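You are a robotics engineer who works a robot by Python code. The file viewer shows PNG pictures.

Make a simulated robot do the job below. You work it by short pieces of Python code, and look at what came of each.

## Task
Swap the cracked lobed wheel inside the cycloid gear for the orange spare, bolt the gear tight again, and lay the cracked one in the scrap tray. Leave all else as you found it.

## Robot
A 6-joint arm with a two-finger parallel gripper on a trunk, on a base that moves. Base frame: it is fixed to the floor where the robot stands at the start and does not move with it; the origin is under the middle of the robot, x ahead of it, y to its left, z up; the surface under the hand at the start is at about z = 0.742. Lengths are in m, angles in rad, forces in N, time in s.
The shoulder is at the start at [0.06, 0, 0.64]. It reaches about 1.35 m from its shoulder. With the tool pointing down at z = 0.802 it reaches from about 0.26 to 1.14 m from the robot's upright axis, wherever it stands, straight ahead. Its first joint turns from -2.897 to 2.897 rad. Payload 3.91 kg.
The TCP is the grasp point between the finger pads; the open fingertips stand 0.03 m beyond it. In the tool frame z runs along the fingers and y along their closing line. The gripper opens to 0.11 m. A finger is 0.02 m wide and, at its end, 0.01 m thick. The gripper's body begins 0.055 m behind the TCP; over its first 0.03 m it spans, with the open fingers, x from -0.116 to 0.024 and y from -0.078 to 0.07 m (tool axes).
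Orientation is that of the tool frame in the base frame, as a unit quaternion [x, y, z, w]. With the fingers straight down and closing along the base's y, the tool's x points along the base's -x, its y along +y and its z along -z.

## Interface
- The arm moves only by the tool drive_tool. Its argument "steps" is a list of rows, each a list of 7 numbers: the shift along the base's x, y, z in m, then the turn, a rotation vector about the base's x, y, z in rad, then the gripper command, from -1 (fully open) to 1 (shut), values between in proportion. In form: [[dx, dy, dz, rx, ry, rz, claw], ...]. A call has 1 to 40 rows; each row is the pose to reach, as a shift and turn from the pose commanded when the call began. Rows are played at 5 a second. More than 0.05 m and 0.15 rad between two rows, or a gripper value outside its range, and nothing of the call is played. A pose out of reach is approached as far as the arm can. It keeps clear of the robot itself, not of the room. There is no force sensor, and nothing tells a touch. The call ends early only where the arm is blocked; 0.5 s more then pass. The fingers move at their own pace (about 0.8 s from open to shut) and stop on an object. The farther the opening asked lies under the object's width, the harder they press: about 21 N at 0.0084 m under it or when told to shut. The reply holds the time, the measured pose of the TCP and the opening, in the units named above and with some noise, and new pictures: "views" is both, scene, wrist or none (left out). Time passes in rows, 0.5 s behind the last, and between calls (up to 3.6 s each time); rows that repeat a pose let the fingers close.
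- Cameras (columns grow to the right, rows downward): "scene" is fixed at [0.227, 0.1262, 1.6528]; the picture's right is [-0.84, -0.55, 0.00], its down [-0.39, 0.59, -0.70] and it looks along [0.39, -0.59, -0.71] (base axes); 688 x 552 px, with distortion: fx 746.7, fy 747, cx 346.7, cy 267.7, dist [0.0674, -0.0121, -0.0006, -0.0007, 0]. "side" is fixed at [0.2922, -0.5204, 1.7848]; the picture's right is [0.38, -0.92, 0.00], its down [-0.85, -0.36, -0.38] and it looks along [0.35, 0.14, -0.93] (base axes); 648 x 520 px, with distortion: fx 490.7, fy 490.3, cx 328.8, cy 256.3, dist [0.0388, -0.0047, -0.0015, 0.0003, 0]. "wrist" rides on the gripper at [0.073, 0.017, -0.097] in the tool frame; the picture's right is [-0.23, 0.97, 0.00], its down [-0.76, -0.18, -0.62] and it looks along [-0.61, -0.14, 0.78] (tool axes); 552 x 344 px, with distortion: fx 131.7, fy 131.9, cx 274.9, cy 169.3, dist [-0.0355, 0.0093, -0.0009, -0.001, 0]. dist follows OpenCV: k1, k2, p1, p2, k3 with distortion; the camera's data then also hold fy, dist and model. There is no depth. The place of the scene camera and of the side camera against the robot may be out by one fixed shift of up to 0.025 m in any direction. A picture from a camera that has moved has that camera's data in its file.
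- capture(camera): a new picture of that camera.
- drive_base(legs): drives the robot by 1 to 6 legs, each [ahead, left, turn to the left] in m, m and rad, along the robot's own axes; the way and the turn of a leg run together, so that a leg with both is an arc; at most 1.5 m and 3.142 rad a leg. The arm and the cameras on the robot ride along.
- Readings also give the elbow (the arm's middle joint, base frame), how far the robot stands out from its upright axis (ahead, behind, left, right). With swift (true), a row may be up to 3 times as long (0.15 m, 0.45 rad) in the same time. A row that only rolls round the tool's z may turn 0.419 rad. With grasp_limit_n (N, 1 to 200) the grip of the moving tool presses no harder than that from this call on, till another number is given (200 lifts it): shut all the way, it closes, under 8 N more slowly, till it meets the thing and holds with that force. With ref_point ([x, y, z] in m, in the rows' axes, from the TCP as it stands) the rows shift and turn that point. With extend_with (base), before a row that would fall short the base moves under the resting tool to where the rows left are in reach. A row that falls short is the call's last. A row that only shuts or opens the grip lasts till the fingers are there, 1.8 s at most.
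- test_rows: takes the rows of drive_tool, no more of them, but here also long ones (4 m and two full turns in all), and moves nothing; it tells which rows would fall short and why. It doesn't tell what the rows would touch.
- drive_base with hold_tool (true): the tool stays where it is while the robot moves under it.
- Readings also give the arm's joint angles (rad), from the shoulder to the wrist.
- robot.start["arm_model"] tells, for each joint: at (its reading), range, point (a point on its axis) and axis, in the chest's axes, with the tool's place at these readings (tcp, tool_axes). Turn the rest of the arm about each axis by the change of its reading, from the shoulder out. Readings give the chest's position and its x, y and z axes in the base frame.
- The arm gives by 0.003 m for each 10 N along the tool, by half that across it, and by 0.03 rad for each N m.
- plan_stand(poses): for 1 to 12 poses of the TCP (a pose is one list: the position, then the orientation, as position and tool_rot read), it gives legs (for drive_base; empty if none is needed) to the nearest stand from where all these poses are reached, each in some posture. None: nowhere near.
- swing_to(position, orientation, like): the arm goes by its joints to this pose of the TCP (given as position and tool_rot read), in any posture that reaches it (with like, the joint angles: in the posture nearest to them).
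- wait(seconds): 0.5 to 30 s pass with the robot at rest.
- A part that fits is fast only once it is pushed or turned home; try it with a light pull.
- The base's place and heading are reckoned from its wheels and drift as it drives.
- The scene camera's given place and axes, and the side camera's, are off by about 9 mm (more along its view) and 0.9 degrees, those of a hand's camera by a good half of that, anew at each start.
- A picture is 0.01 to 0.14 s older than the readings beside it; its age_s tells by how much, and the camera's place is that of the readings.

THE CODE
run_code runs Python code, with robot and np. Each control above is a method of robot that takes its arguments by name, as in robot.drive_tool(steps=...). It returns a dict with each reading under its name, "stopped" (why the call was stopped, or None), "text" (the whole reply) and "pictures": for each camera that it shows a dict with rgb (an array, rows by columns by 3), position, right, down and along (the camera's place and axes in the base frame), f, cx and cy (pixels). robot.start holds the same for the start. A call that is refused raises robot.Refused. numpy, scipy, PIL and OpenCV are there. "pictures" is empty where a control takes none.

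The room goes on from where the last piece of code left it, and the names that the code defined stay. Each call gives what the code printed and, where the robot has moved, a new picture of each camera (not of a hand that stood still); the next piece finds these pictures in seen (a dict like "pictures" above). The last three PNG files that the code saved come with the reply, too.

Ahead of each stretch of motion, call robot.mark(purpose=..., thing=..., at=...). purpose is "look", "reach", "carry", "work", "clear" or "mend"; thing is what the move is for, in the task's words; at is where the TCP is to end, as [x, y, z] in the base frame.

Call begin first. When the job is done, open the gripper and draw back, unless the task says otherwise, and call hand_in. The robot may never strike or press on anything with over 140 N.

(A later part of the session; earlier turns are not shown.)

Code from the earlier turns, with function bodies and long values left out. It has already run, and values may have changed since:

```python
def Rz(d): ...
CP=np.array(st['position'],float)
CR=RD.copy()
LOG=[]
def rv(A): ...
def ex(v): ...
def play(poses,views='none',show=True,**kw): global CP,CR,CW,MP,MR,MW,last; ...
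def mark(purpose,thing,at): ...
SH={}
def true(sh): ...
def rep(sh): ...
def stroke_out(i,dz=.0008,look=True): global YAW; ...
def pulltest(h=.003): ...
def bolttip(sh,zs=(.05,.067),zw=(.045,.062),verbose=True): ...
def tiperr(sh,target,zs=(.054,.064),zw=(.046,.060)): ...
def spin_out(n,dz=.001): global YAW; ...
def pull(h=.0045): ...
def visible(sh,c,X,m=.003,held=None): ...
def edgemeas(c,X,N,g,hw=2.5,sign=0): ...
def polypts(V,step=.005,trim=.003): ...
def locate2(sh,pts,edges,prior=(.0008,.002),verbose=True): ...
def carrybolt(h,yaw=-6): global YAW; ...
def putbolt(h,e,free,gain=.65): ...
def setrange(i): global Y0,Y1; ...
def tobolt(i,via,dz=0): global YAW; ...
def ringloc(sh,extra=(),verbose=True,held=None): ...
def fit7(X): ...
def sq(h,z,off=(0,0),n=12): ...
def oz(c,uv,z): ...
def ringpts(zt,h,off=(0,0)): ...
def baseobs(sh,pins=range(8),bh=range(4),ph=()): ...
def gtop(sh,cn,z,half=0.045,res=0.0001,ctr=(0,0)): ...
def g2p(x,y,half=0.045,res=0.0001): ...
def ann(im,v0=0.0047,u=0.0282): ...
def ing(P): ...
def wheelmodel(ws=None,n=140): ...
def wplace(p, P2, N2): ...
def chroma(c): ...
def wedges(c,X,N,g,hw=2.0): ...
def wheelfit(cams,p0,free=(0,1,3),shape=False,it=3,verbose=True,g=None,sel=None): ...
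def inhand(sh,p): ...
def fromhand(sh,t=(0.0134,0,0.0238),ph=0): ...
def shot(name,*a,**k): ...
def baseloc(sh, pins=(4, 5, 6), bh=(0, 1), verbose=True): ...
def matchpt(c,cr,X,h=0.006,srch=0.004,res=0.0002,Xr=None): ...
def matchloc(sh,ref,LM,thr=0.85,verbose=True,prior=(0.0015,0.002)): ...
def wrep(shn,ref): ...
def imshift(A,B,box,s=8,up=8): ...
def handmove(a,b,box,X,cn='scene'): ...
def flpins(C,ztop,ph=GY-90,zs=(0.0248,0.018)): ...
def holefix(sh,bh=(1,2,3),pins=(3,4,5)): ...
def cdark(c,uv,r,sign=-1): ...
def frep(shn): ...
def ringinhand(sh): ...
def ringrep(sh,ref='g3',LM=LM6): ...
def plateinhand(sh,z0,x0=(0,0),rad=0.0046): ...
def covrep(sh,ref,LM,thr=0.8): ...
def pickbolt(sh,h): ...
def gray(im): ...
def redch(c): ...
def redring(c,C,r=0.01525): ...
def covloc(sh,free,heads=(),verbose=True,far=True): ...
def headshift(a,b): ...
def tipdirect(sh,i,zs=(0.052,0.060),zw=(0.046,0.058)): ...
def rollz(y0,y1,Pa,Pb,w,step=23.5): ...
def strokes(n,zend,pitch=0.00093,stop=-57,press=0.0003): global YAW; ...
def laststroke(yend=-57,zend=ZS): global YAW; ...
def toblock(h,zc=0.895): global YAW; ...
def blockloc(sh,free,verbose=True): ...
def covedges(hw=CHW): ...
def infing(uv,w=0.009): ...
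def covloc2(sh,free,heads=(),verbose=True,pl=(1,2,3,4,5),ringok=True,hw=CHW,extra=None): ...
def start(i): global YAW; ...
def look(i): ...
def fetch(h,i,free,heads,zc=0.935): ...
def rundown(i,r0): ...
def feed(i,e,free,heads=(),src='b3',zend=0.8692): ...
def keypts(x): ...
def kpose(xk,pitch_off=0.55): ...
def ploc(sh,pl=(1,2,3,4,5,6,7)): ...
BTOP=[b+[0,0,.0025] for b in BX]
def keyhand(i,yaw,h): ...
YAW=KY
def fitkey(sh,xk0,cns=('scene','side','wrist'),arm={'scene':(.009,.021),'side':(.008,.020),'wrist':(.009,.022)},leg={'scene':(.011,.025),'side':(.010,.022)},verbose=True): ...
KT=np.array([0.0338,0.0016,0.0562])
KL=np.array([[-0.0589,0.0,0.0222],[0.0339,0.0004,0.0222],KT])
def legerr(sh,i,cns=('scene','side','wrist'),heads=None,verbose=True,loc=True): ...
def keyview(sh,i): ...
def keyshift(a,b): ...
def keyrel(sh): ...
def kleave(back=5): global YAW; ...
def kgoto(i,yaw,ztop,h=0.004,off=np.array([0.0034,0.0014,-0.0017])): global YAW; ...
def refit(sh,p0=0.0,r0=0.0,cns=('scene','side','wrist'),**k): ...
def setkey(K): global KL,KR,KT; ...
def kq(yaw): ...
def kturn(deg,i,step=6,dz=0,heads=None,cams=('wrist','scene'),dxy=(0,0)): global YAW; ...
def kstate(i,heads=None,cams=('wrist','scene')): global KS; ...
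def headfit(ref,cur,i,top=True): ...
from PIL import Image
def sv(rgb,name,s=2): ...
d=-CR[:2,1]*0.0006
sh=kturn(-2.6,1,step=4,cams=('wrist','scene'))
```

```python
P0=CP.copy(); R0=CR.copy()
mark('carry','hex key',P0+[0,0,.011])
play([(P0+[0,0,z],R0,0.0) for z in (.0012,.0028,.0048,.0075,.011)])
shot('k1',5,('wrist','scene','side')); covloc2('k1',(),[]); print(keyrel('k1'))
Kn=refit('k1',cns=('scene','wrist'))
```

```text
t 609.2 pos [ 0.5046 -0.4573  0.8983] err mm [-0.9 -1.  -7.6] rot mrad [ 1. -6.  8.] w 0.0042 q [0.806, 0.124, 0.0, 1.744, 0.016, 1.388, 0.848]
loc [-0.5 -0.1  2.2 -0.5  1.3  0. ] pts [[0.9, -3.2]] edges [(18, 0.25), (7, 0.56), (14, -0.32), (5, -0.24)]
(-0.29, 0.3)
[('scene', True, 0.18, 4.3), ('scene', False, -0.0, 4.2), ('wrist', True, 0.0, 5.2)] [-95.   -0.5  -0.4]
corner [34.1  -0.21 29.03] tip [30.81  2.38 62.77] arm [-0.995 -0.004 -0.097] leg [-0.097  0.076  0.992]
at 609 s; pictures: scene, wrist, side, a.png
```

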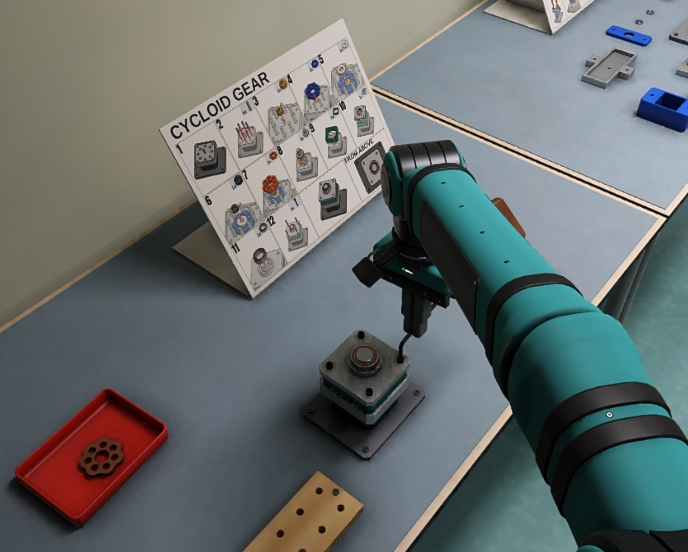

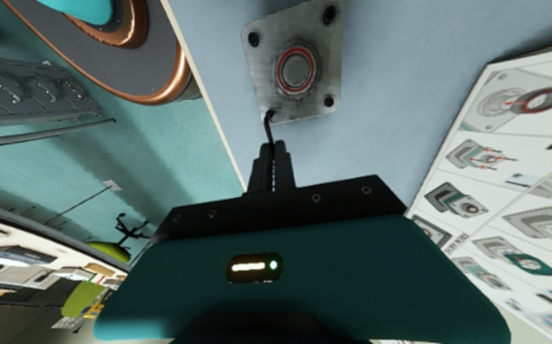

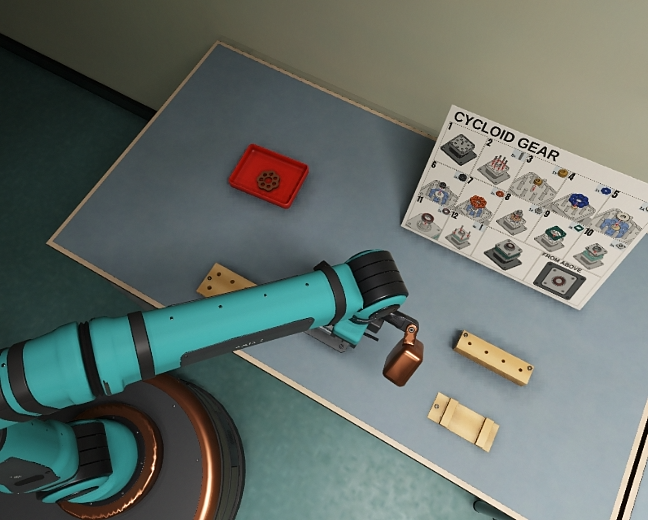

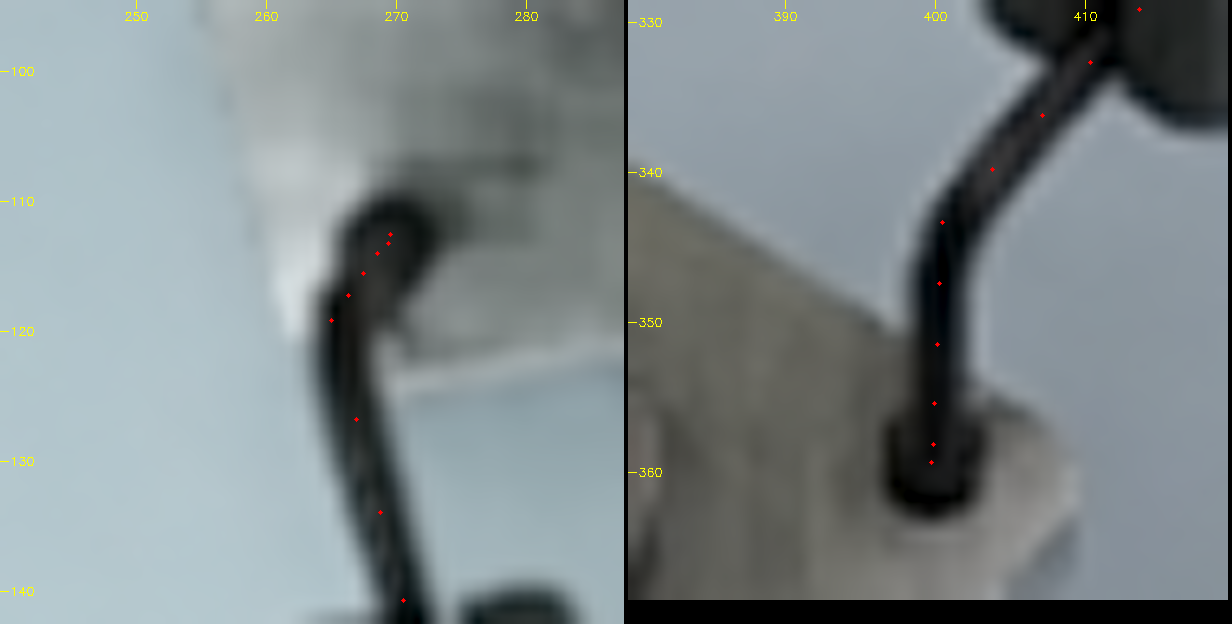

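```python
K0=np.array([0.034,0.0,0.056])
for L in LOG:
    if L['CW']<0.001 and L['MW']<0.007 and L['MW']>0.003 and L['t']<200 and abs(L['CP'][1]+0.39)<0.1:
        tip=L['CP']+L['CR']@K0; tm=L['MP']+L['MR']@K0
        print(round(L['t'],1),'yaw',round(np.degrees(np.arctan2(-L['CR'][1,0],-L['CR'][0,0])),1),'tipcmd',np.round(tip,4),'tcp meas-cmd',np.round((L['MP']-L['CP'])*1e3,1),'rot',np.round(rv(L['MR']@L['CR'].T)*1e3,0),'w',L['MW'])
```

```text
32.2 yaw 174.0 tipcmd [ 0.5745 -0.4276  0.8534] tcp meas-cmd [-2.2 -0.8  2.5] rot [ 4.  2. -1.] w 0.0039
33.0 yaw 174.0 tipcmd [ 0.5731 -0.4276  0.8429] tcp meas-cmd [-1.8  0.3  1.5] rot [ 4.  2. -1.] w 0.0039
33.9 yaw 174.0 tipcmd [ 0.5731 -0.4276  0.8393] tcp meas-cmd [-2.1 -1.5  3. ] rot [ 2. -0. -1.] w 0.0039
34.5 yaw 174.0 tipcmd [ 0.5731 -0.4272  0.8373] tcp meas-cmd [-2.5 -0.6  3.4] rot [-0. -6. -1.] w 0.0039
36.0 yaw -174.0 tipcmd [ 0.5729 -0.4273  0.8377] tcp meas-cmd [-3.1 -0.8  2.9] rot [ 0. -4. -3.] w 0.0039
37.5 yaw -159.0 tipcmd [ 0.5728 -0.4274  0.8377] tcp meas-cmd [-2.3 -0.2  2.2] rot [-1. -4.  2.] w 0.0039
38.9 yaw -139.0 tipcmd [ 0.5726 -0.4277  0.8377] tcp meas-cmd [-1.8 -0.   3.1] rot [ 2.  1. -2.] w 0.0039
39.4 yaw -139.0 tipcmd [ 0.5726 -0.4277  0.8359] tcp meas-cmd [-2.8  0.1  3.8] rot [ 1. -4. -4.] w 0.0039
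40.7 yaw -123.0 tipcmd [ 0.5726 -0.4279  0.8365] tcp meas-cmd [-3.1 -0.3  3.5] rot [-4. -2. -3.] w 0.0039
42.4 yaw -93.0 tipcmd [ 0.5727 -0.4283  0.8367] tcp meas-cmd [-1.7 -0.6  2.5] rot [ 3.  3. -1.] w 0.0039
45.6 yaw 12.0 tipcmd [ 0.5739 -0.4285  0.8372] tcp meas-cmd [-3.  -1.2  3.7] rot [ 7. -5.  3.] w 0.0039
48.6 yaw 108.0 tipcmd [ 0.5739 -0.4273  0.8379] tcp meas-cmd [-3.1 -1.   2.8] rot [3. 0. 4.] w 0.0039
54.4 yaw -66.0 tipcmd [ 0.5062 -0.4211  0.8437] tcp meas-cmd [-1.8 -1.   3.5] rot [ 2.  3. -0.] w 0.0039
55.6 yaw -66.0 tipcmd [ 0.5064 -0.4211  0.8375] tcp meas-cmd [-1.4 -1.   2. ] rot [ 4. -1. -3.] w 0.0039
56.4 yaw -58.0 tipcmd [ 0.5064 -0.4212  0.8367] tcp meas-cmd [-3.2 -1.3  2.7] rot [ 1. -3. -4.] w 0.0039
57.2 yaw -46.0 tipcmd [ 0.5066 -0.4212  0.8367] tcp meas-cmd [-2.8 -1.4  3.1] rot [ 2.  4. -3.] w 0.0039
58.5 yaw -26.0 tipcmd [ 0.5069 -0.4213  0.8367] tcp meas-cmd [-0.9 -0.6  2.1] rot [ 6. -1. -0.] w 0.0039
60.0 yaw -1.0 tipcmd [ 0.5072 -0.4212  0.8367] tcp meas-cmd [-3.   0.1  1.9] rot [0. 2. 1.] w 0.0039
63.6 yaw 114.0 tipcmd [ 0.5073 -0.4198  0.8373] tcp meas-cmd [-3.5 -1.   1.9] rot [-1. -2.  1.] w 0.0039
69.1 yaw -66.0 tipcmd [ 0.5137 -0.3541  0.8429] tcp meas-cmd [-0.9 -0.3  1.9] rot [4. 2. 6.] w 0.0039
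70.3 yaw -66.0 tipcmd [ 0.5132 -0.3541  0.8367] tcp meas-cmd [-1.8  0.1  1.2] rot [3. 1. 4.] w 0.0039
71.3 yaw -51.0 tipcmd [ 0.5134 -0.3542  0.8367] tcp meas-cmd [-1.7 -1.2  2.1] rot [-8.  2. -3.] w 0.0039
72.7 yaw -31.0 tipcmd [ 0.5136 -0.3543  0.8367] tcp meas-cmd [-0.9 -1.2  2.1] rot [-1. -4. -4.] w 0.0039
74.2 yaw -6.0 tipcmd [ 0.514  -0.3542  0.8367] tcp meas-cmd [-1.2 -0.2  2.2] rot [-0. -4. -1.] w 0.0039
77.7 yaw 114.0 tipcmd [ 0.5141 -0.3528  0.8373] tcp meas-cmd [-3.1 -0.5  2.4] rot [ 7.  0. -3.] w 0.0039
83.3 yaw -66.0 tipcmd [ 0.5801 -0.3615  0.8431] tcp meas-cmd [-2.1 -1.7  0.8] rot [1. 4. 1.] w 0.0039
84.2 yaw -66.0 tipcmd [ 0.5804 -0.3604  0.8379] tcp meas-cmd [-2.2 -0.5  4.5] rot [3. 5. 1.] w 0.0039
85.4 yaw -66.0 tipcmd [ 0.5802 -0.3616  0.8373] tcp meas-cmd [-1.9 -0.8  2.5] rot [ 1.  2. -0.] w 0.0039
87.9 yaw -6.0 tipcmd [ 0.581  -0.3617  0.8373] tcp meas-cmd [-1.8 -1.6  0.7] rot [-4.  4. -1.] w 0.0039
91.4 yaw 114.0 tipcmd [ 0.5812 -0.3603  0.8379] tcp meas-cmd [-2.1  0.2  0.4] rot [0. 0. 1.] w 0.0039
at 609 s; pictures: none, as the robot has not moved
```

```python
mark('mend','hex key',P0+[0,0,.004])
piv0=P0+R0@KT; Y0=YAW
def krow(dz,dyaw,dp=0,dxy=(0,0)):
    Q=Rz(dyaw)@R0
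    if dp: Q=ex(Q[:,1]*np.radians(dp))@Q
    return (piv0+np.array([dxy[0],dxy[1],dz])-Q@KT,Q,0.0)
play([krow(.006,.5),krow(.0035,1.1),krow(.0035,1.7),krow(.004,1.2)]); YAW=Y0+1.2
shot('k2',5,('wrist','scene')); covloc2('k2',(),[]); print(keyrel('k2'))
Kn=refit('k2',cns=('scene','wrist'))
```

```text
t 610.4 pos [ 0.505  -0.4573  0.8985] err mm [-1.2 -1.  -0.4] rot mrad [ 5. -4.  6.] w 0.0041 q [0.803, 0.129, 0.0, 1.74, 0.012, 1.391, 0.834]
loc [ 0.8 -0.5  0.9 -0.7  1.   0.5] pts [[1.3, -2.0]] edges [(19, 0.33), (6, 0.33), (15, -0.31), (3, -0.33)]
(-0.09, 1.1)
[('scene', True, 0.19, 4.4), ('scene', False, -0.0, 4.2), ('wrist', True, 0.0, 5.1)] [-94.1  -0.8  -0.6]
corner [33.99  0.03 28.77] tip [30.53  2.55 62.5 ] arm [-0.995 -0.005 -0.102] leg [-0.102  0.074  0.992]
at 610 s; pictures: scene, wrist, side, a.png
```

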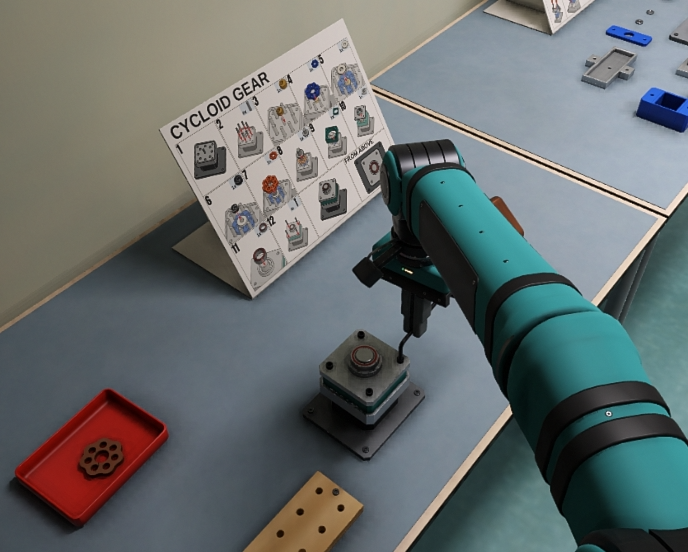

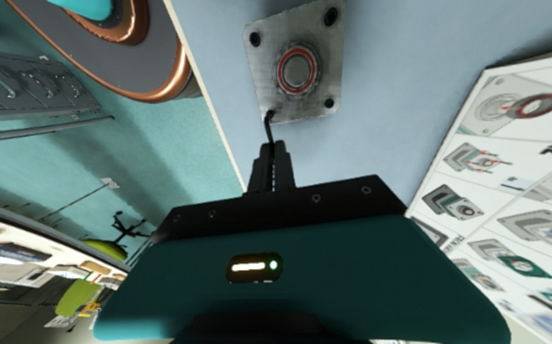

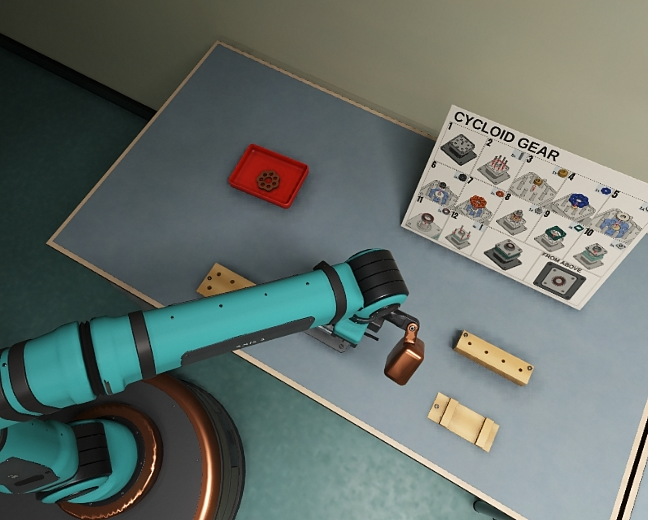

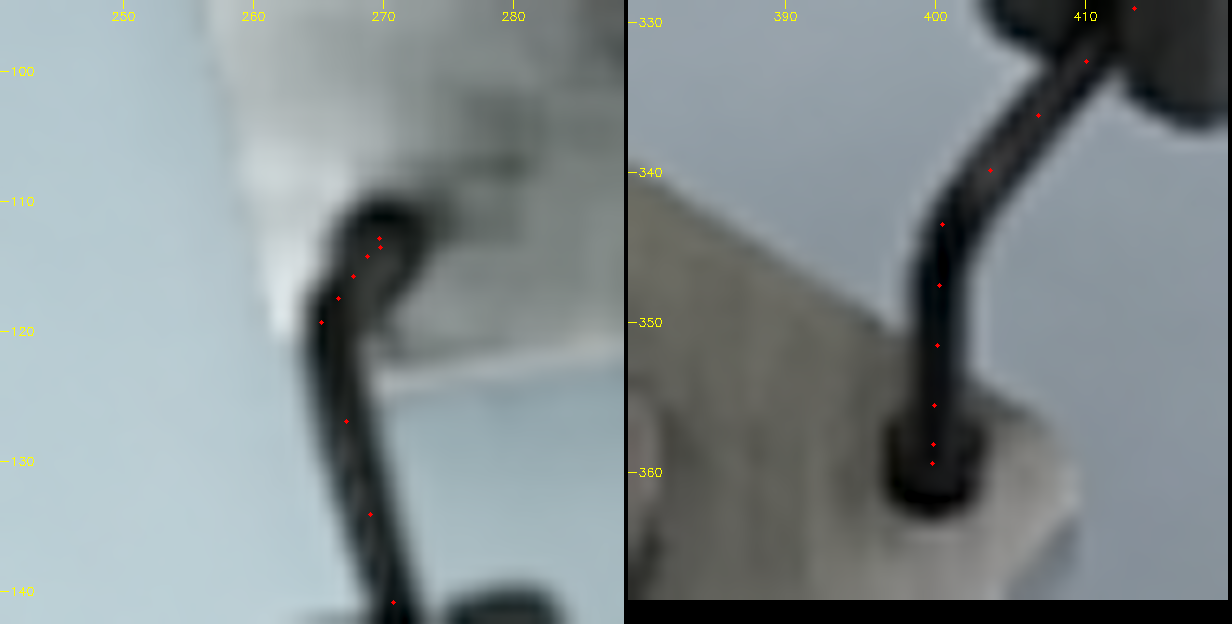

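```python
play([krow(.0045,1.6,.7,(.0002,-.0002)),krow(.005,1.6,1.5,(.0003,-.0004)),krow(.0055,1.4,2.0,(.0003,-.0005))]); YAW=Y0+1.4
shot('k3',5,('wrist','scene')); covloc2('k3',(),[]); print(keyrel('k3'))
Kn=refit('k3',p0=0.0,cns=('scene','wrist'))
P,R=true('k3'); print('tip-bolt',np.round((P+R@Kn[2]-BTOP[1])*1e3,1))
```

```text
t 611.2 pos [ 0.5044 -0.4589  0.8964] err mm [-2.  -0.1 -2.7] rot mrad [-1. -0.  4.] w 0.0041 q [0.813, 0.136, 0.0, 1.733, 0.033, 1.41, 0.82]
loc [-0.9 -0.4  1.1 -1.   2.   0.3] pts [[2.4, -2.8]] edges [(18, 0.32), (5, 0.15), (17, -0.29), (4, -0.01)]
(0.02, 0.9)
[('scene', True, 0.2, 4.4), ('scene', False, 0.0, 4.2), ('wrist', True, 0.0, 5.1)] [-94.2  -0.1   0.2]
corner [34.74  0.2  29.1 ] tip [30.68  3.21 62.72] arm [-0.993 -0.008 -0.119] leg [-0.119  0.088  0.989]
tip-bolt [-0.1  0.6 -2.3]
at 611 s; pictures: scene, wrist, side, a.png
```

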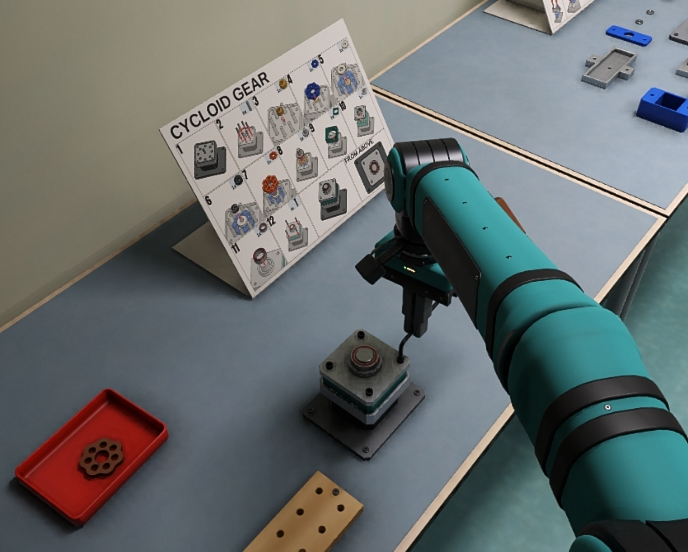

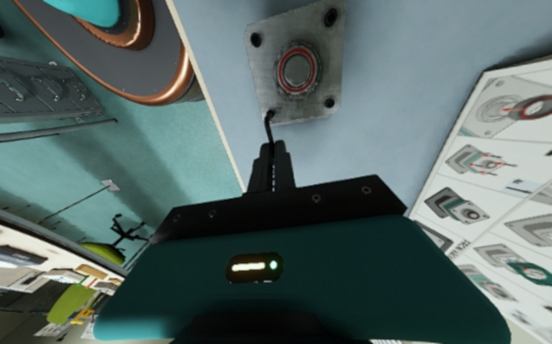

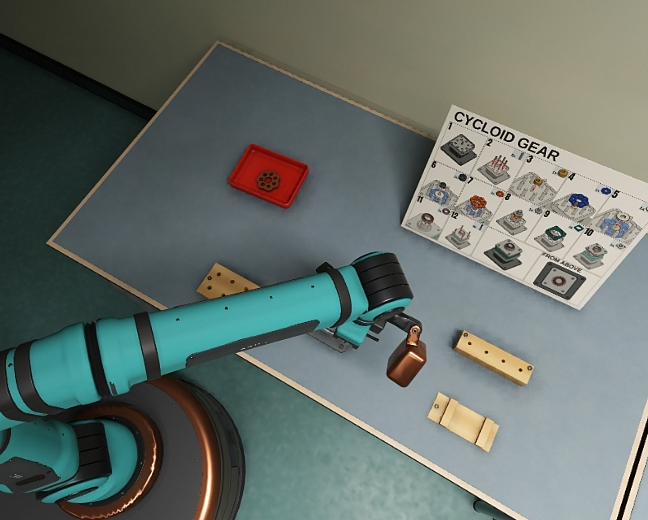

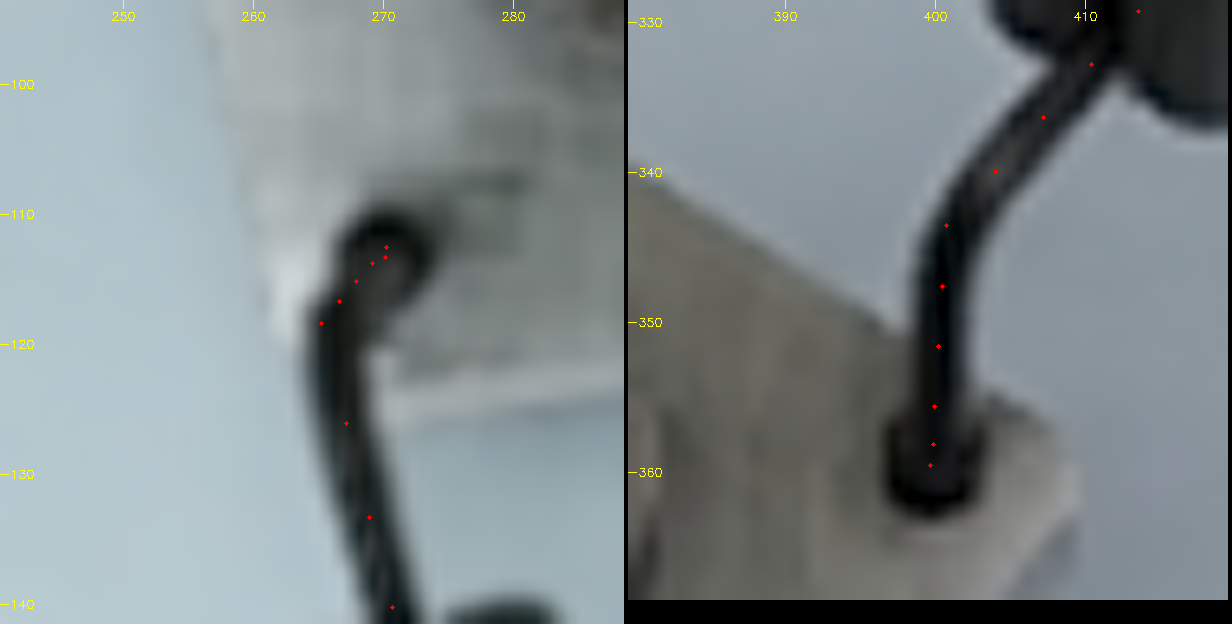

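```python
def keyimg(sh):
    g=gray(SH[sh]['scene']).astype(float)
    # leg: centroid column in rows 346..353 ; arm: centroid row in columns 404..408
    out=[]
    for r in (346,349,352):
        p=g[r,395:407]; bg=np.linspace(p[0],p[-1],len(p)); d=np.clip(1-p/bg,0,1); d=np.minimum(d,.7)
        out.append((d*np.arange(395,407)).sum()/d.sum())
    for c in (403,405,407):
        r0=int(round(340-(c-403.5)*1.12)); rr=np.arange(r0-6,r0+7); p=g[rr,c]; bg=np.max(p); d=np.clip(1-p/bg,0,1); d=np.clip(d,.1,.55)-.1
        out.append((d*rr).sum()/d.sum())
    return np.round(out,2)
for s in ['t6','t7','t8','t9','t10','t11','t12','k1','k2','k3']:
    S=SH[s]; print(s,round(S['t'],1),keyimg(s),'MP',S['MP'],'w',S['MW'])
ims=[]
import cv2
for s in ['t9','t10','t11','t12','k1','k2','k3']:
    a=np.clip(SH[s]['scene']['rgb'][322:368,392:420],0,255); a=(255*(a/255)**.6).astype(np.uint8)
    ims.append(cv2.resize(a,None,fx=10,fy=10,interpolation=cv2.INTER_CUBIC))
Image.fromarray(np.hstack(ims)).save('a.png')
```

```text
code188:10: RuntimeWarning: invalid value encountered in scalar divide
  out.append((d*rr).sum()/d.sum())
t6 602.1 [400.51 400.3  400.42 346.49    nan    nan] MP [ 0.5385 -0.4376  0.8971] w 0.0041
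t7 603.6 [400.82 400.65 400.4  345.38    nan 330.  ] MP [ 0.5276 -0.4498  0.8967] w 0.0044
t8 604.6 [400.81 400.5  399.62 339.44 333.15 331.  ] MP [ 0.5183 -0.4558  0.8963] w 0.0046
t9 605.5 [400.88 400.54 399.64 340.27 335.74 332.94] MP [ 0.5113 -0.4569  0.8978] w 0.0052
t10 606.6 [400.94 400.6  399.71 342.61 339.53 335.25] MP [ 0.504  -0.4581  0.8975] w 0.0059
t11 607.4 [401.13 400.66 399.77 342.72 339.35 335.13] MP [ 0.5042 -0.4582  0.8979] w 0.0037
t12 607.9 [401.08 400.66 399.76 342.72 339.7  335.24] MP [ 0.5042 -0.458   0.897 ] w 0.0038
k1 609.2 [400.52 400.28 399.66 341.88 338.74 334.65] MP [ 0.5046 -0.4573  0.8983] w 0.0042
k2 610.4 [400.51 400.26 399.67 341.7  338.66 334.59] MP [ 0.505  -0.4573  0.8985] w 0.0041
k3 611.2 [400.85 400.43 399.75 342.32 339.2  334.9 ] MP [ 0.5044 -0.4589  0.8964] w 0.0041
at 611 s; pictures: a.png
```

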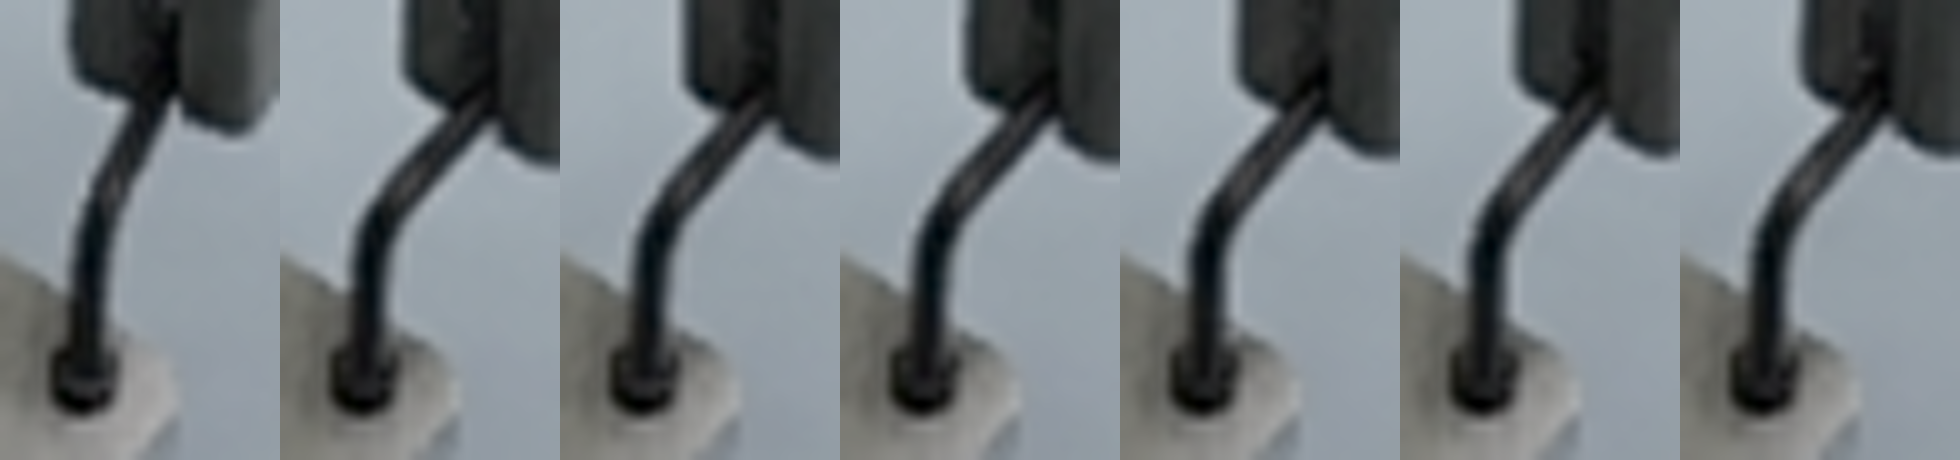

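```python
play([krow(.0055,3.0,1.8,(.0003,-.0004)),krow(.0055,4.6,1.6,(.0003,-.0003))]); YAW=Y0+4.6
shot('k4',5,('wrist','scene')); covloc2('k4',(),[]); print(keyrel('k4'),keyimg('k4'))
Kn=refit('k4',p0=0.0,cns=('scene','wrist'))
P,R=true('k4'); print('tip-bolt',np.round((P+R@Kn[2]-BTOP[1])*1e3,1))
```

```text
t 612.0 pos [ 0.5059 -0.4593  0.9022] err mm [-2.7 -1.1  2.8] rot mrad [-2. -2. -1.] w 0.0041 q [0.806, 0.138, 0.0, 1.724, 0.019, 1.415, 0.777]
loc [-1.7 -0.2  1.2 -0.8  1.9  0.2] pts [[4.1, -1.4]] edges [(20, 0.2), (5, 0.16), (20, -0.22), (2, -0.26)]
(0.11, 1.6) [401.31 401.08 399.94 342.01 337.8  334.49]
[('scene', True, 0.11, 4.3), ('scene', False, -0.0, 4.4), ('wrist', True, -0.0, 5.0)] [-91.3  -0.2   0.2]
corner [34.81  0.45 27.68] tip [30.97  3.48 61.33] arm [-0.994 -0.008 -0.113] leg [-0.113  0.089  0.99 ]
tip-bolt [-0.7 -0.2  1.4]
at 612 s; pictures: scene, wrist, side, a.png
```

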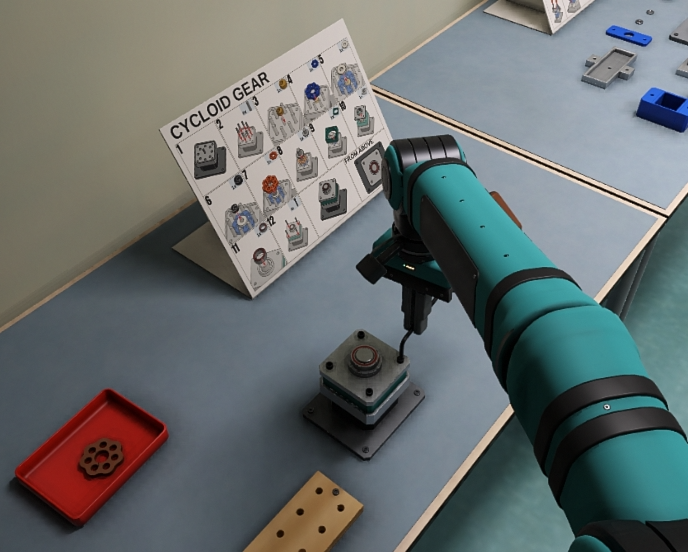

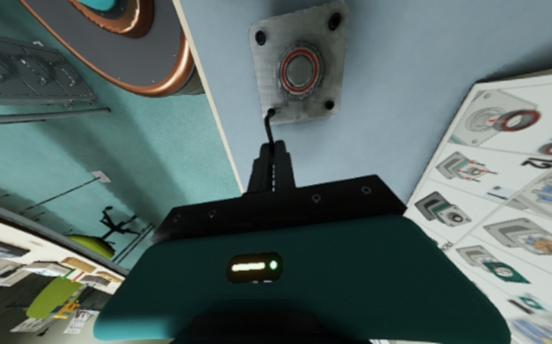

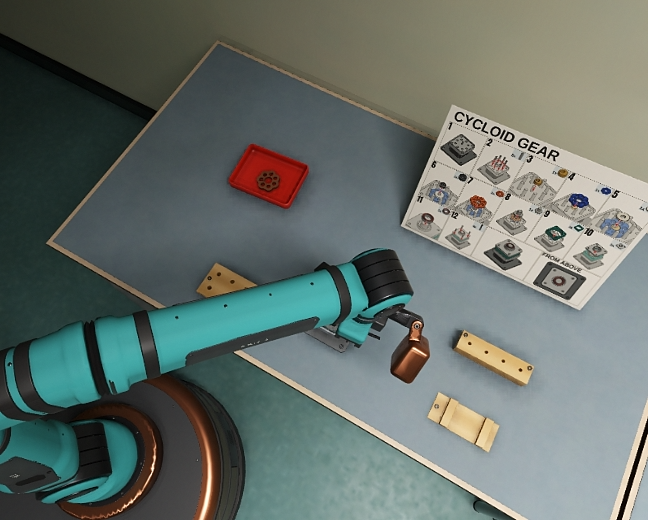

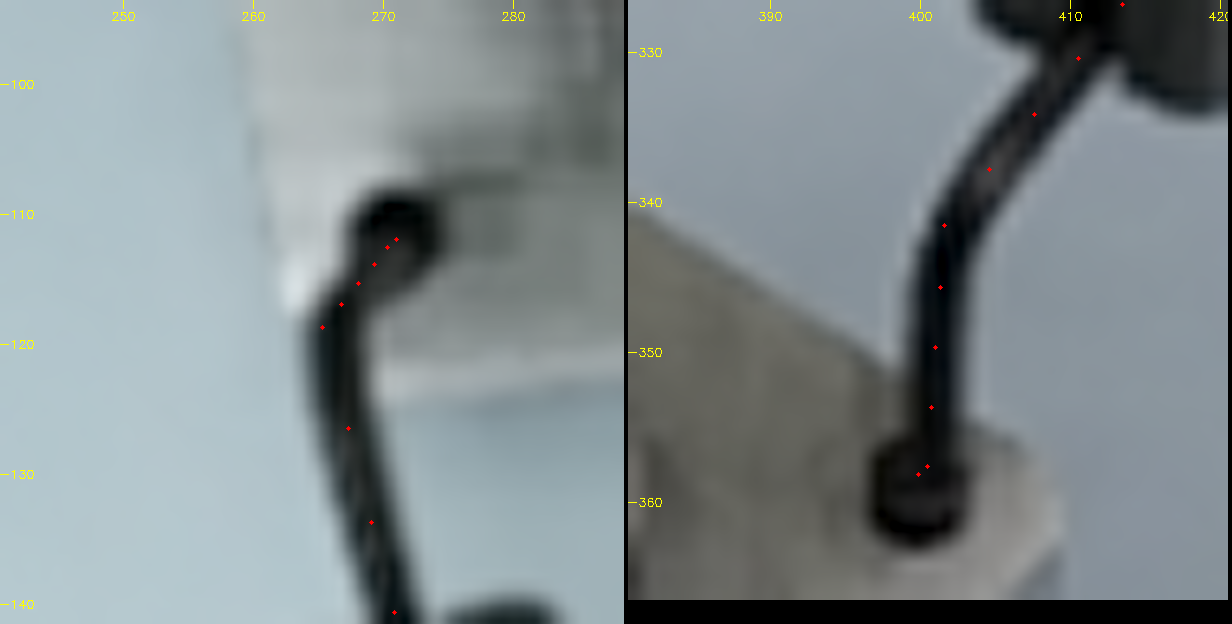

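```python
setkey(Kn); print(KT,KR)
def kgoto(i,yaw,ztop,h=0.004,off=np.array([0.003,0.0012,-0.0017]),nmin=8):
    global YAW
    T0=CP+CR@KT; T1=BTOP[i]+[0,0,h]+off; Ra=CR.copy(); dR=rv(Ra@kq(YAW).T)
    n=max(int(np.ceil(abs(yaw-YAW)/7.0))+2,nmin); rows=[]
    for k in range(1,n+1):
        t=k/n; s=0.5-0.5*np.cos(np.pi*np.clip((t-.08)/.84,0,1)); sy=0.5*t+0.5*(0.5-0.5*np.cos(np.pi*t))
        p=T0+(T1-T0)*s; base=T0[2]+(T1[2]-T0[2])*t; p[2]=base+(ztop-base)*min(1,np.sin(np.pi*t)*1.6)
        Q=ex(dR*(1-sy))@kq(YAW+(yaw-YAW)*sy); rows.append((p-Q@KT,Q,0.0))
    mark('carry','hex key',rows[-1][0])
    play(rows); YAW=yaw
print(np.degrees(rv(CR@kq(YAW).T)))
kgoto(2,-66,0.850)
shot('k5',6,('wrist','scene','side')); covloc2('k5',(),[])
e=legerr('k5',2,loc=False); Kn=refit('k5'); P,R=true('k5'); print('tip-bolt (refit)',np.round((P+R@Kn[2]-BTOP[2])*1e3,1))
```

```text
[0.031  0.0035 0.0613] [[ 0.9936  0.002  -0.113 ]
 [ 0.0081  0.996   0.0893]
 [ 0.1127 -0.0897  0.9896]]
[ 0.0605 -0.251  -0.2015]
t 613.9 pos [ 0.5275 -0.3893  0.9053] err mm [-3.5 -1.7  2.7] rot mrad [ 2.  4. -0.] w 0.0041 q [0.684, 0.089, 0.0, 1.778, -0.03, 1.417, 0.473]
loc [ 0.2 -0.  -0.9 -0.1  0.   0.2] pts [] edges [(20, -0.02), (17, -0.02), (20, -0.04)]
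k5 tip-bolt by hand [-1.05 -1.36  4.9 ] fused [-1.24 -1.48  4.9 ] [('scene', -0.34, 0.14, 4.0, np.True_), ('side', -0.68, 0.69, 3.2, np.True_)] cmd-true [ 3.8  2.7 -2.4] cmd-MP [ 3.5  1.7 -2.7] w 0.0041
[('scene', True, -0.16, 4.3), ('scene', False, -0.05, 4.0), ('side', True, -0.09, 3.2), ('side', False, 0.03, 3.2), ('wrist', True, -0.0, 4.8)] [-66.3   0.7  -0.9]
corner [34.29  0.38 28.11] tip [30.74  3.03 61.82] arm [-0.995 -0.009 -0.104] leg [-0.104  0.078  0.991]
tip-bolt (refit) [-1.4 -1.7  4.4]
at 614 s; pictures: scene, wrist, side, a.png
```

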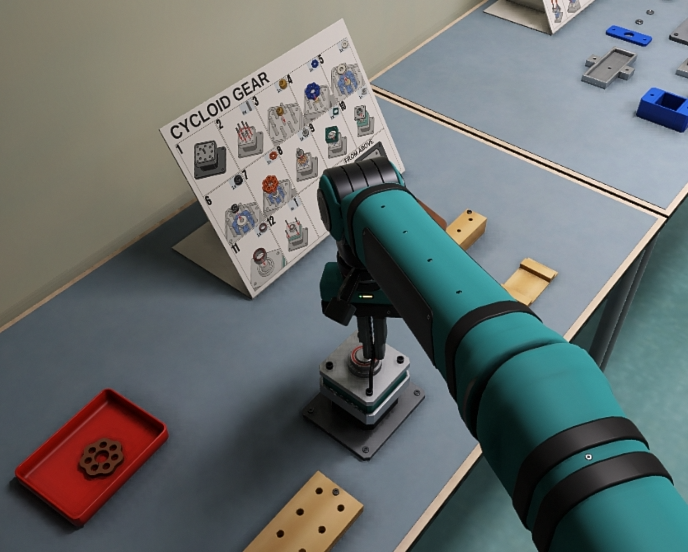

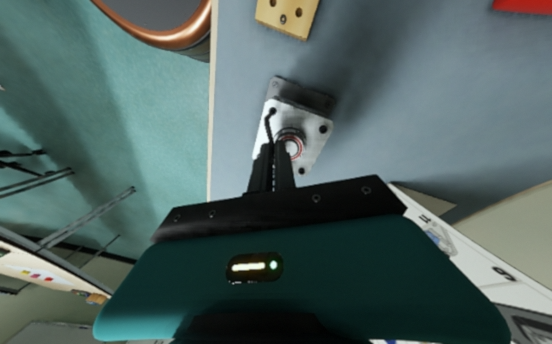

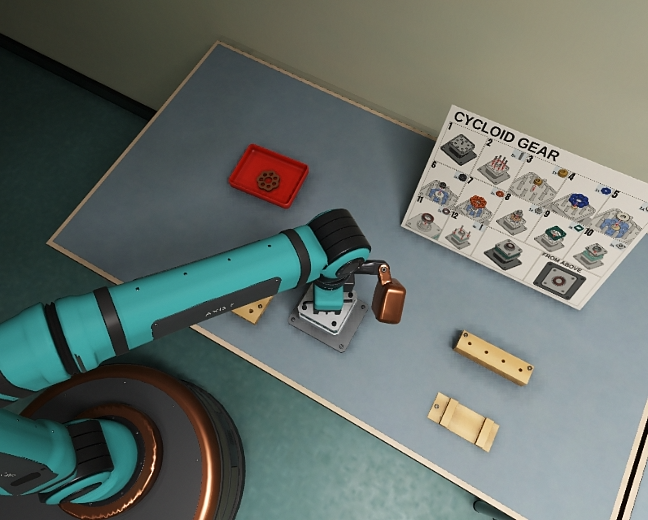

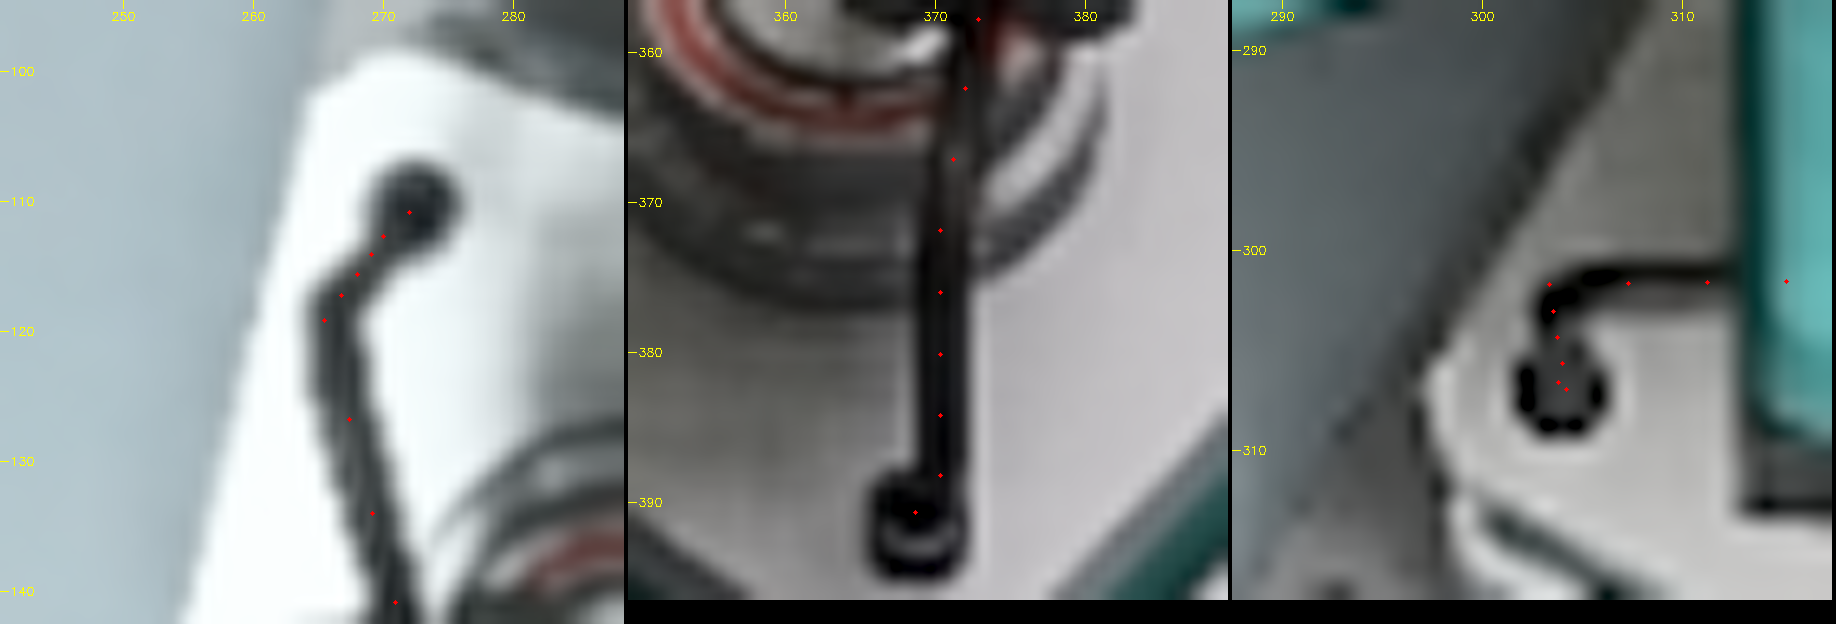

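```python
setkey((np.array(KL)+Kn)/2)
def kmove(d,n=2,R=None):
    piv=CP+CR@KT; R1=CR if R is None else R; dR=rv(R1@CR.T); Ra=CR.copy()
    return play([(piv+np.array(d)*k/n-(ex(dR*k/n)@Ra)@KT,ex(dR*k/n)@Ra,0.0) for k in range(1,n+1)])
mark('work','bolts',CP+[.001,.0012,-.009])
kmove([.0010,.0012,-.0035],2)
shot('k6',6,('wrist','scene','side')); covloc2('k6',(),[]); e=legerr('k6',2,loc=False); keyview('k6',2)
```

```text
t 614.7 pos [ 0.5287 -0.389   0.9008] err mm [-3.3 -2.6  1.7] rot mrad [ 2.  4. -0.] w 0.0041 q [0.682, 0.089, 0.0, 1.784, -0.03, 1.41, 0.476]
loc [-0.4 -0.1 -0.8 -0.1  0.1  0.2] pts [] edges [(20, -0.0), (17, -0.06), (20, 0.04)]
k6 tip-bolt by hand [-0.14 -0.32  0.82] fused [-0.13 -0.31  0.82] [('scene', 0.01, 0.16, 4.4, np.True_), ('side', -1.02, 0.57, 3.3, np.True_)] cmd-true [ 3.8  2.7 -2.1] cmd-MP [ 3.3  2.6 -1.7] w 0.0041
at 615 s; pictures: scene, wrist, side, a.png
```

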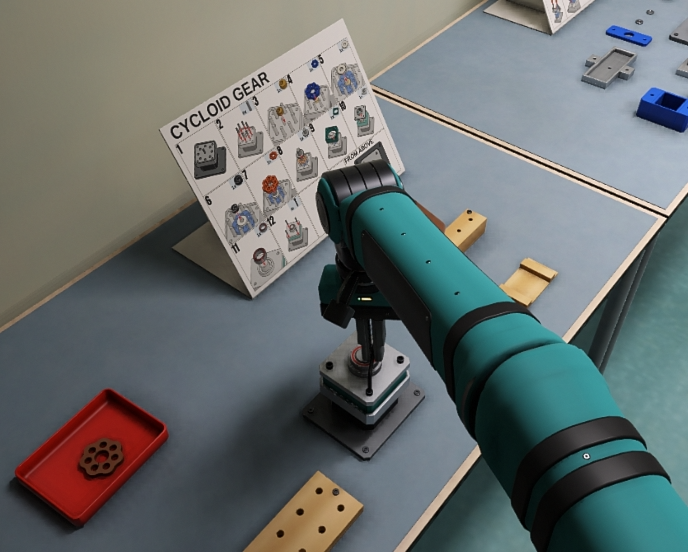

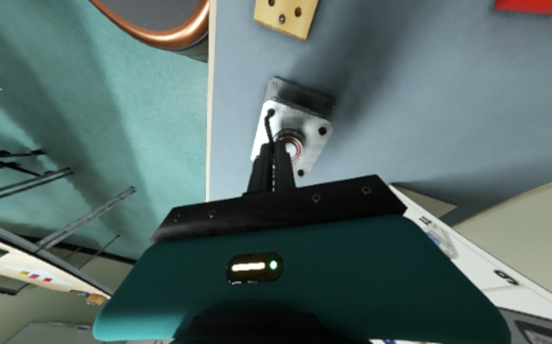

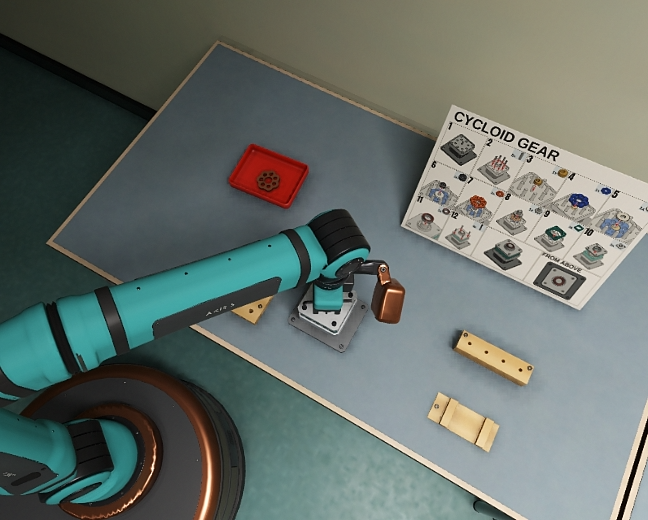

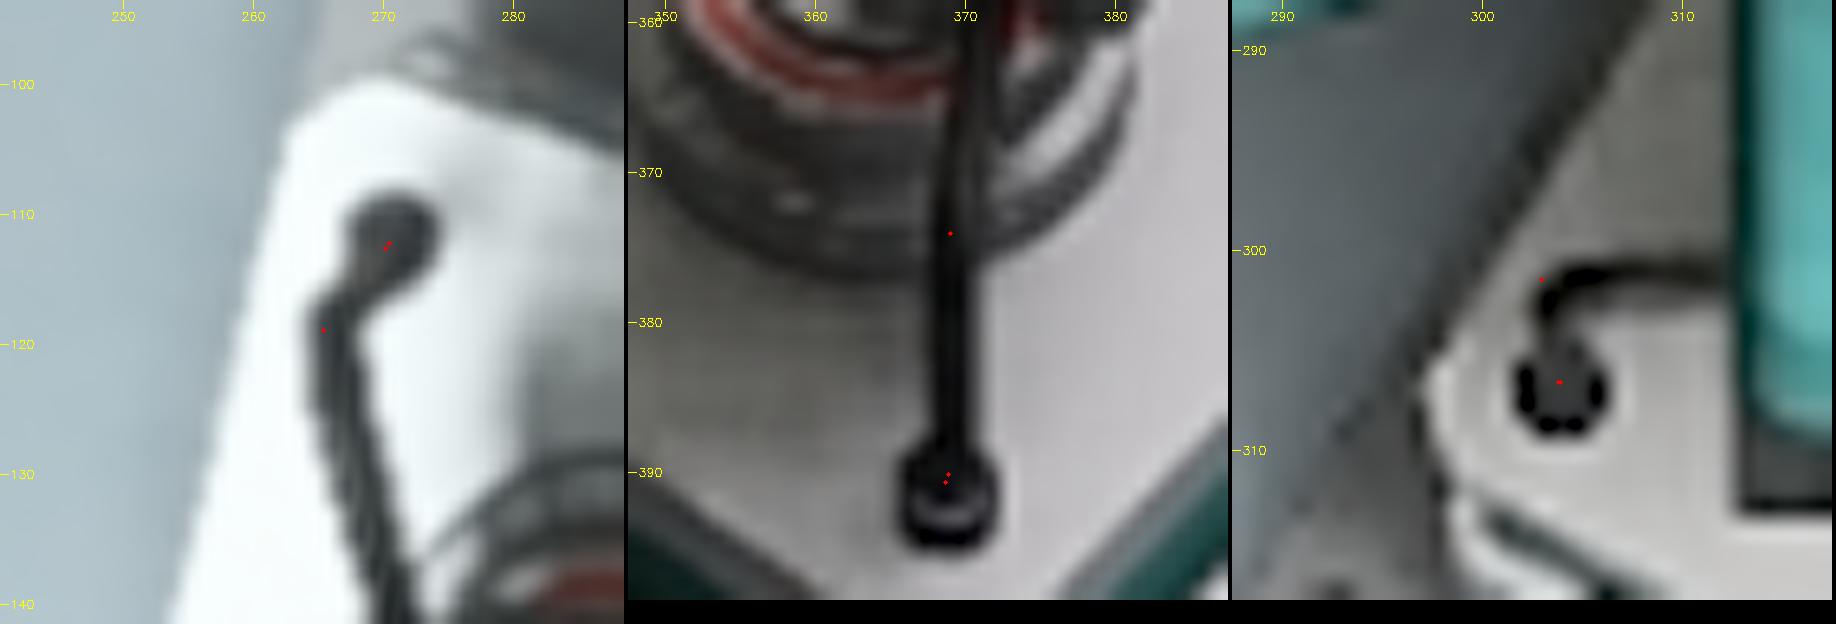

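```python
def kseq(i,steps,cams=('wrist','scene')):
    """steps: list of cumulative (dyaw,dz[,dxy]) about the commanded tip"""
    global YAW
    piv=CP+CR@KT; Ra=CR.copy(); rows=[]
    for s in steps:
        Q=Rz(s[0])@Ra; d=np.r_[s[2] if len(s)>2 else (0,0),s[1]]; rows.append((piv+d-Q@KT,Q,0.0))
    play(rows,show=False); YAW+=steps[-1][0]
    return kstate(i,None,cams)
sh=kseq(2,[(0,-.002,(0,.0001)),(0,-.004,(0,.0001)),(-3,-.005,(0,.0001)),(-8,-.005),(-14,-.005),(-20,-.005),(-25,-.005)]); keyview(sh,2)
```

```text
t13 yaw -91 tip-bolt [0.  0.6 1.5] defl tcp [-0.5 -0.4 -3.1] tip [-0.4  0.1 -3.2] cmd-MP [ 3.1  1.3 -5.7] yaw lag -6.6 -1.5 key (0.24, 1.5) w 0.0041
at 617 s; pictures: scene, wrist, side, a.png
```

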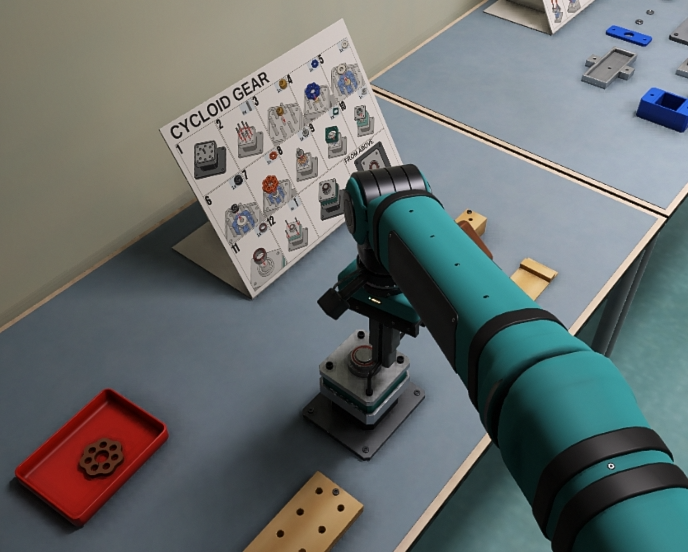

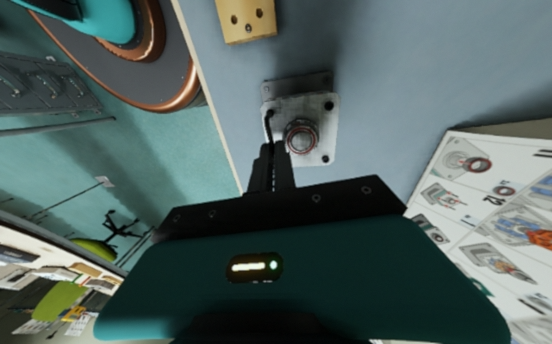

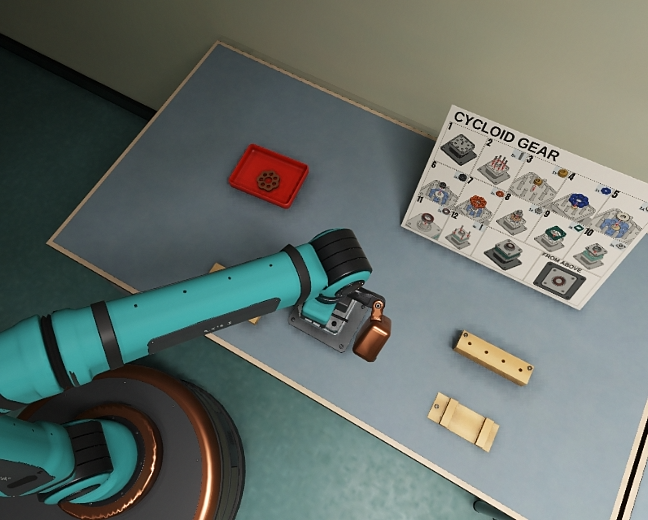

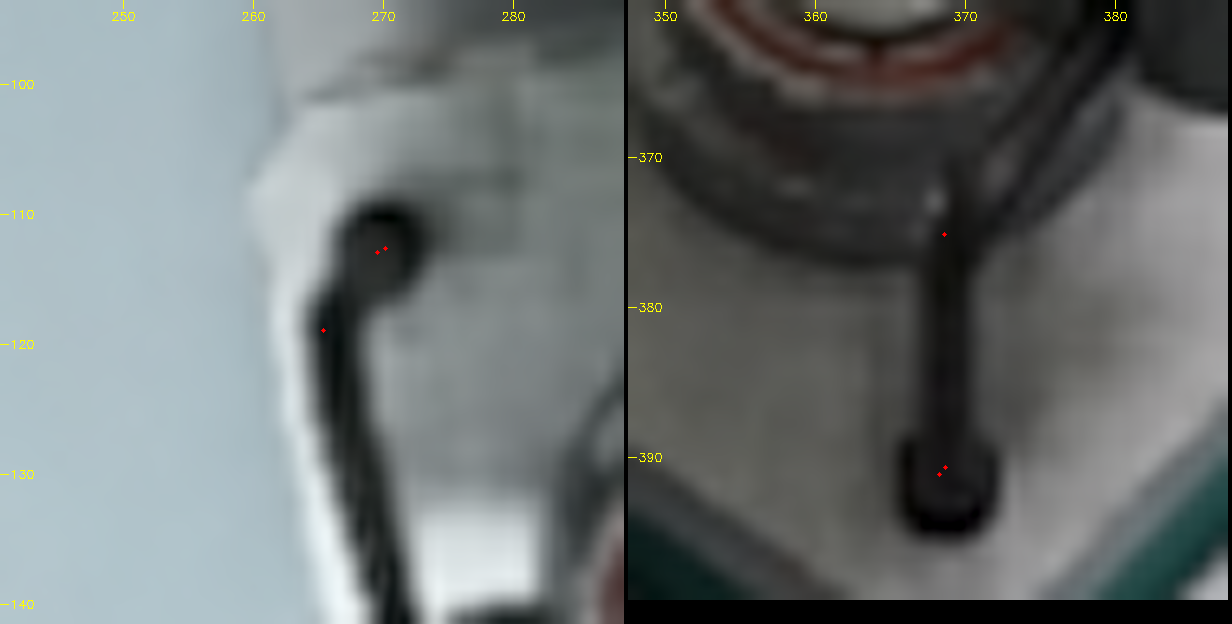

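```python
sh=kturn(-24,2,step=5); keyview(sh,2)
```

```text
t14 yaw -115 tip-bolt [-0.2  0.   4.1] defl tcp [-0.5 -0.6 -0.7] tip [-0.8 -0.3 -0.5] cmd-MP [ 3.2  1.4 -2.3] yaw lag -2.9 1.8 key (0.03, 0.9) w 0.0041
at 618 s; pictures: scene, wrist, side, a.png
```

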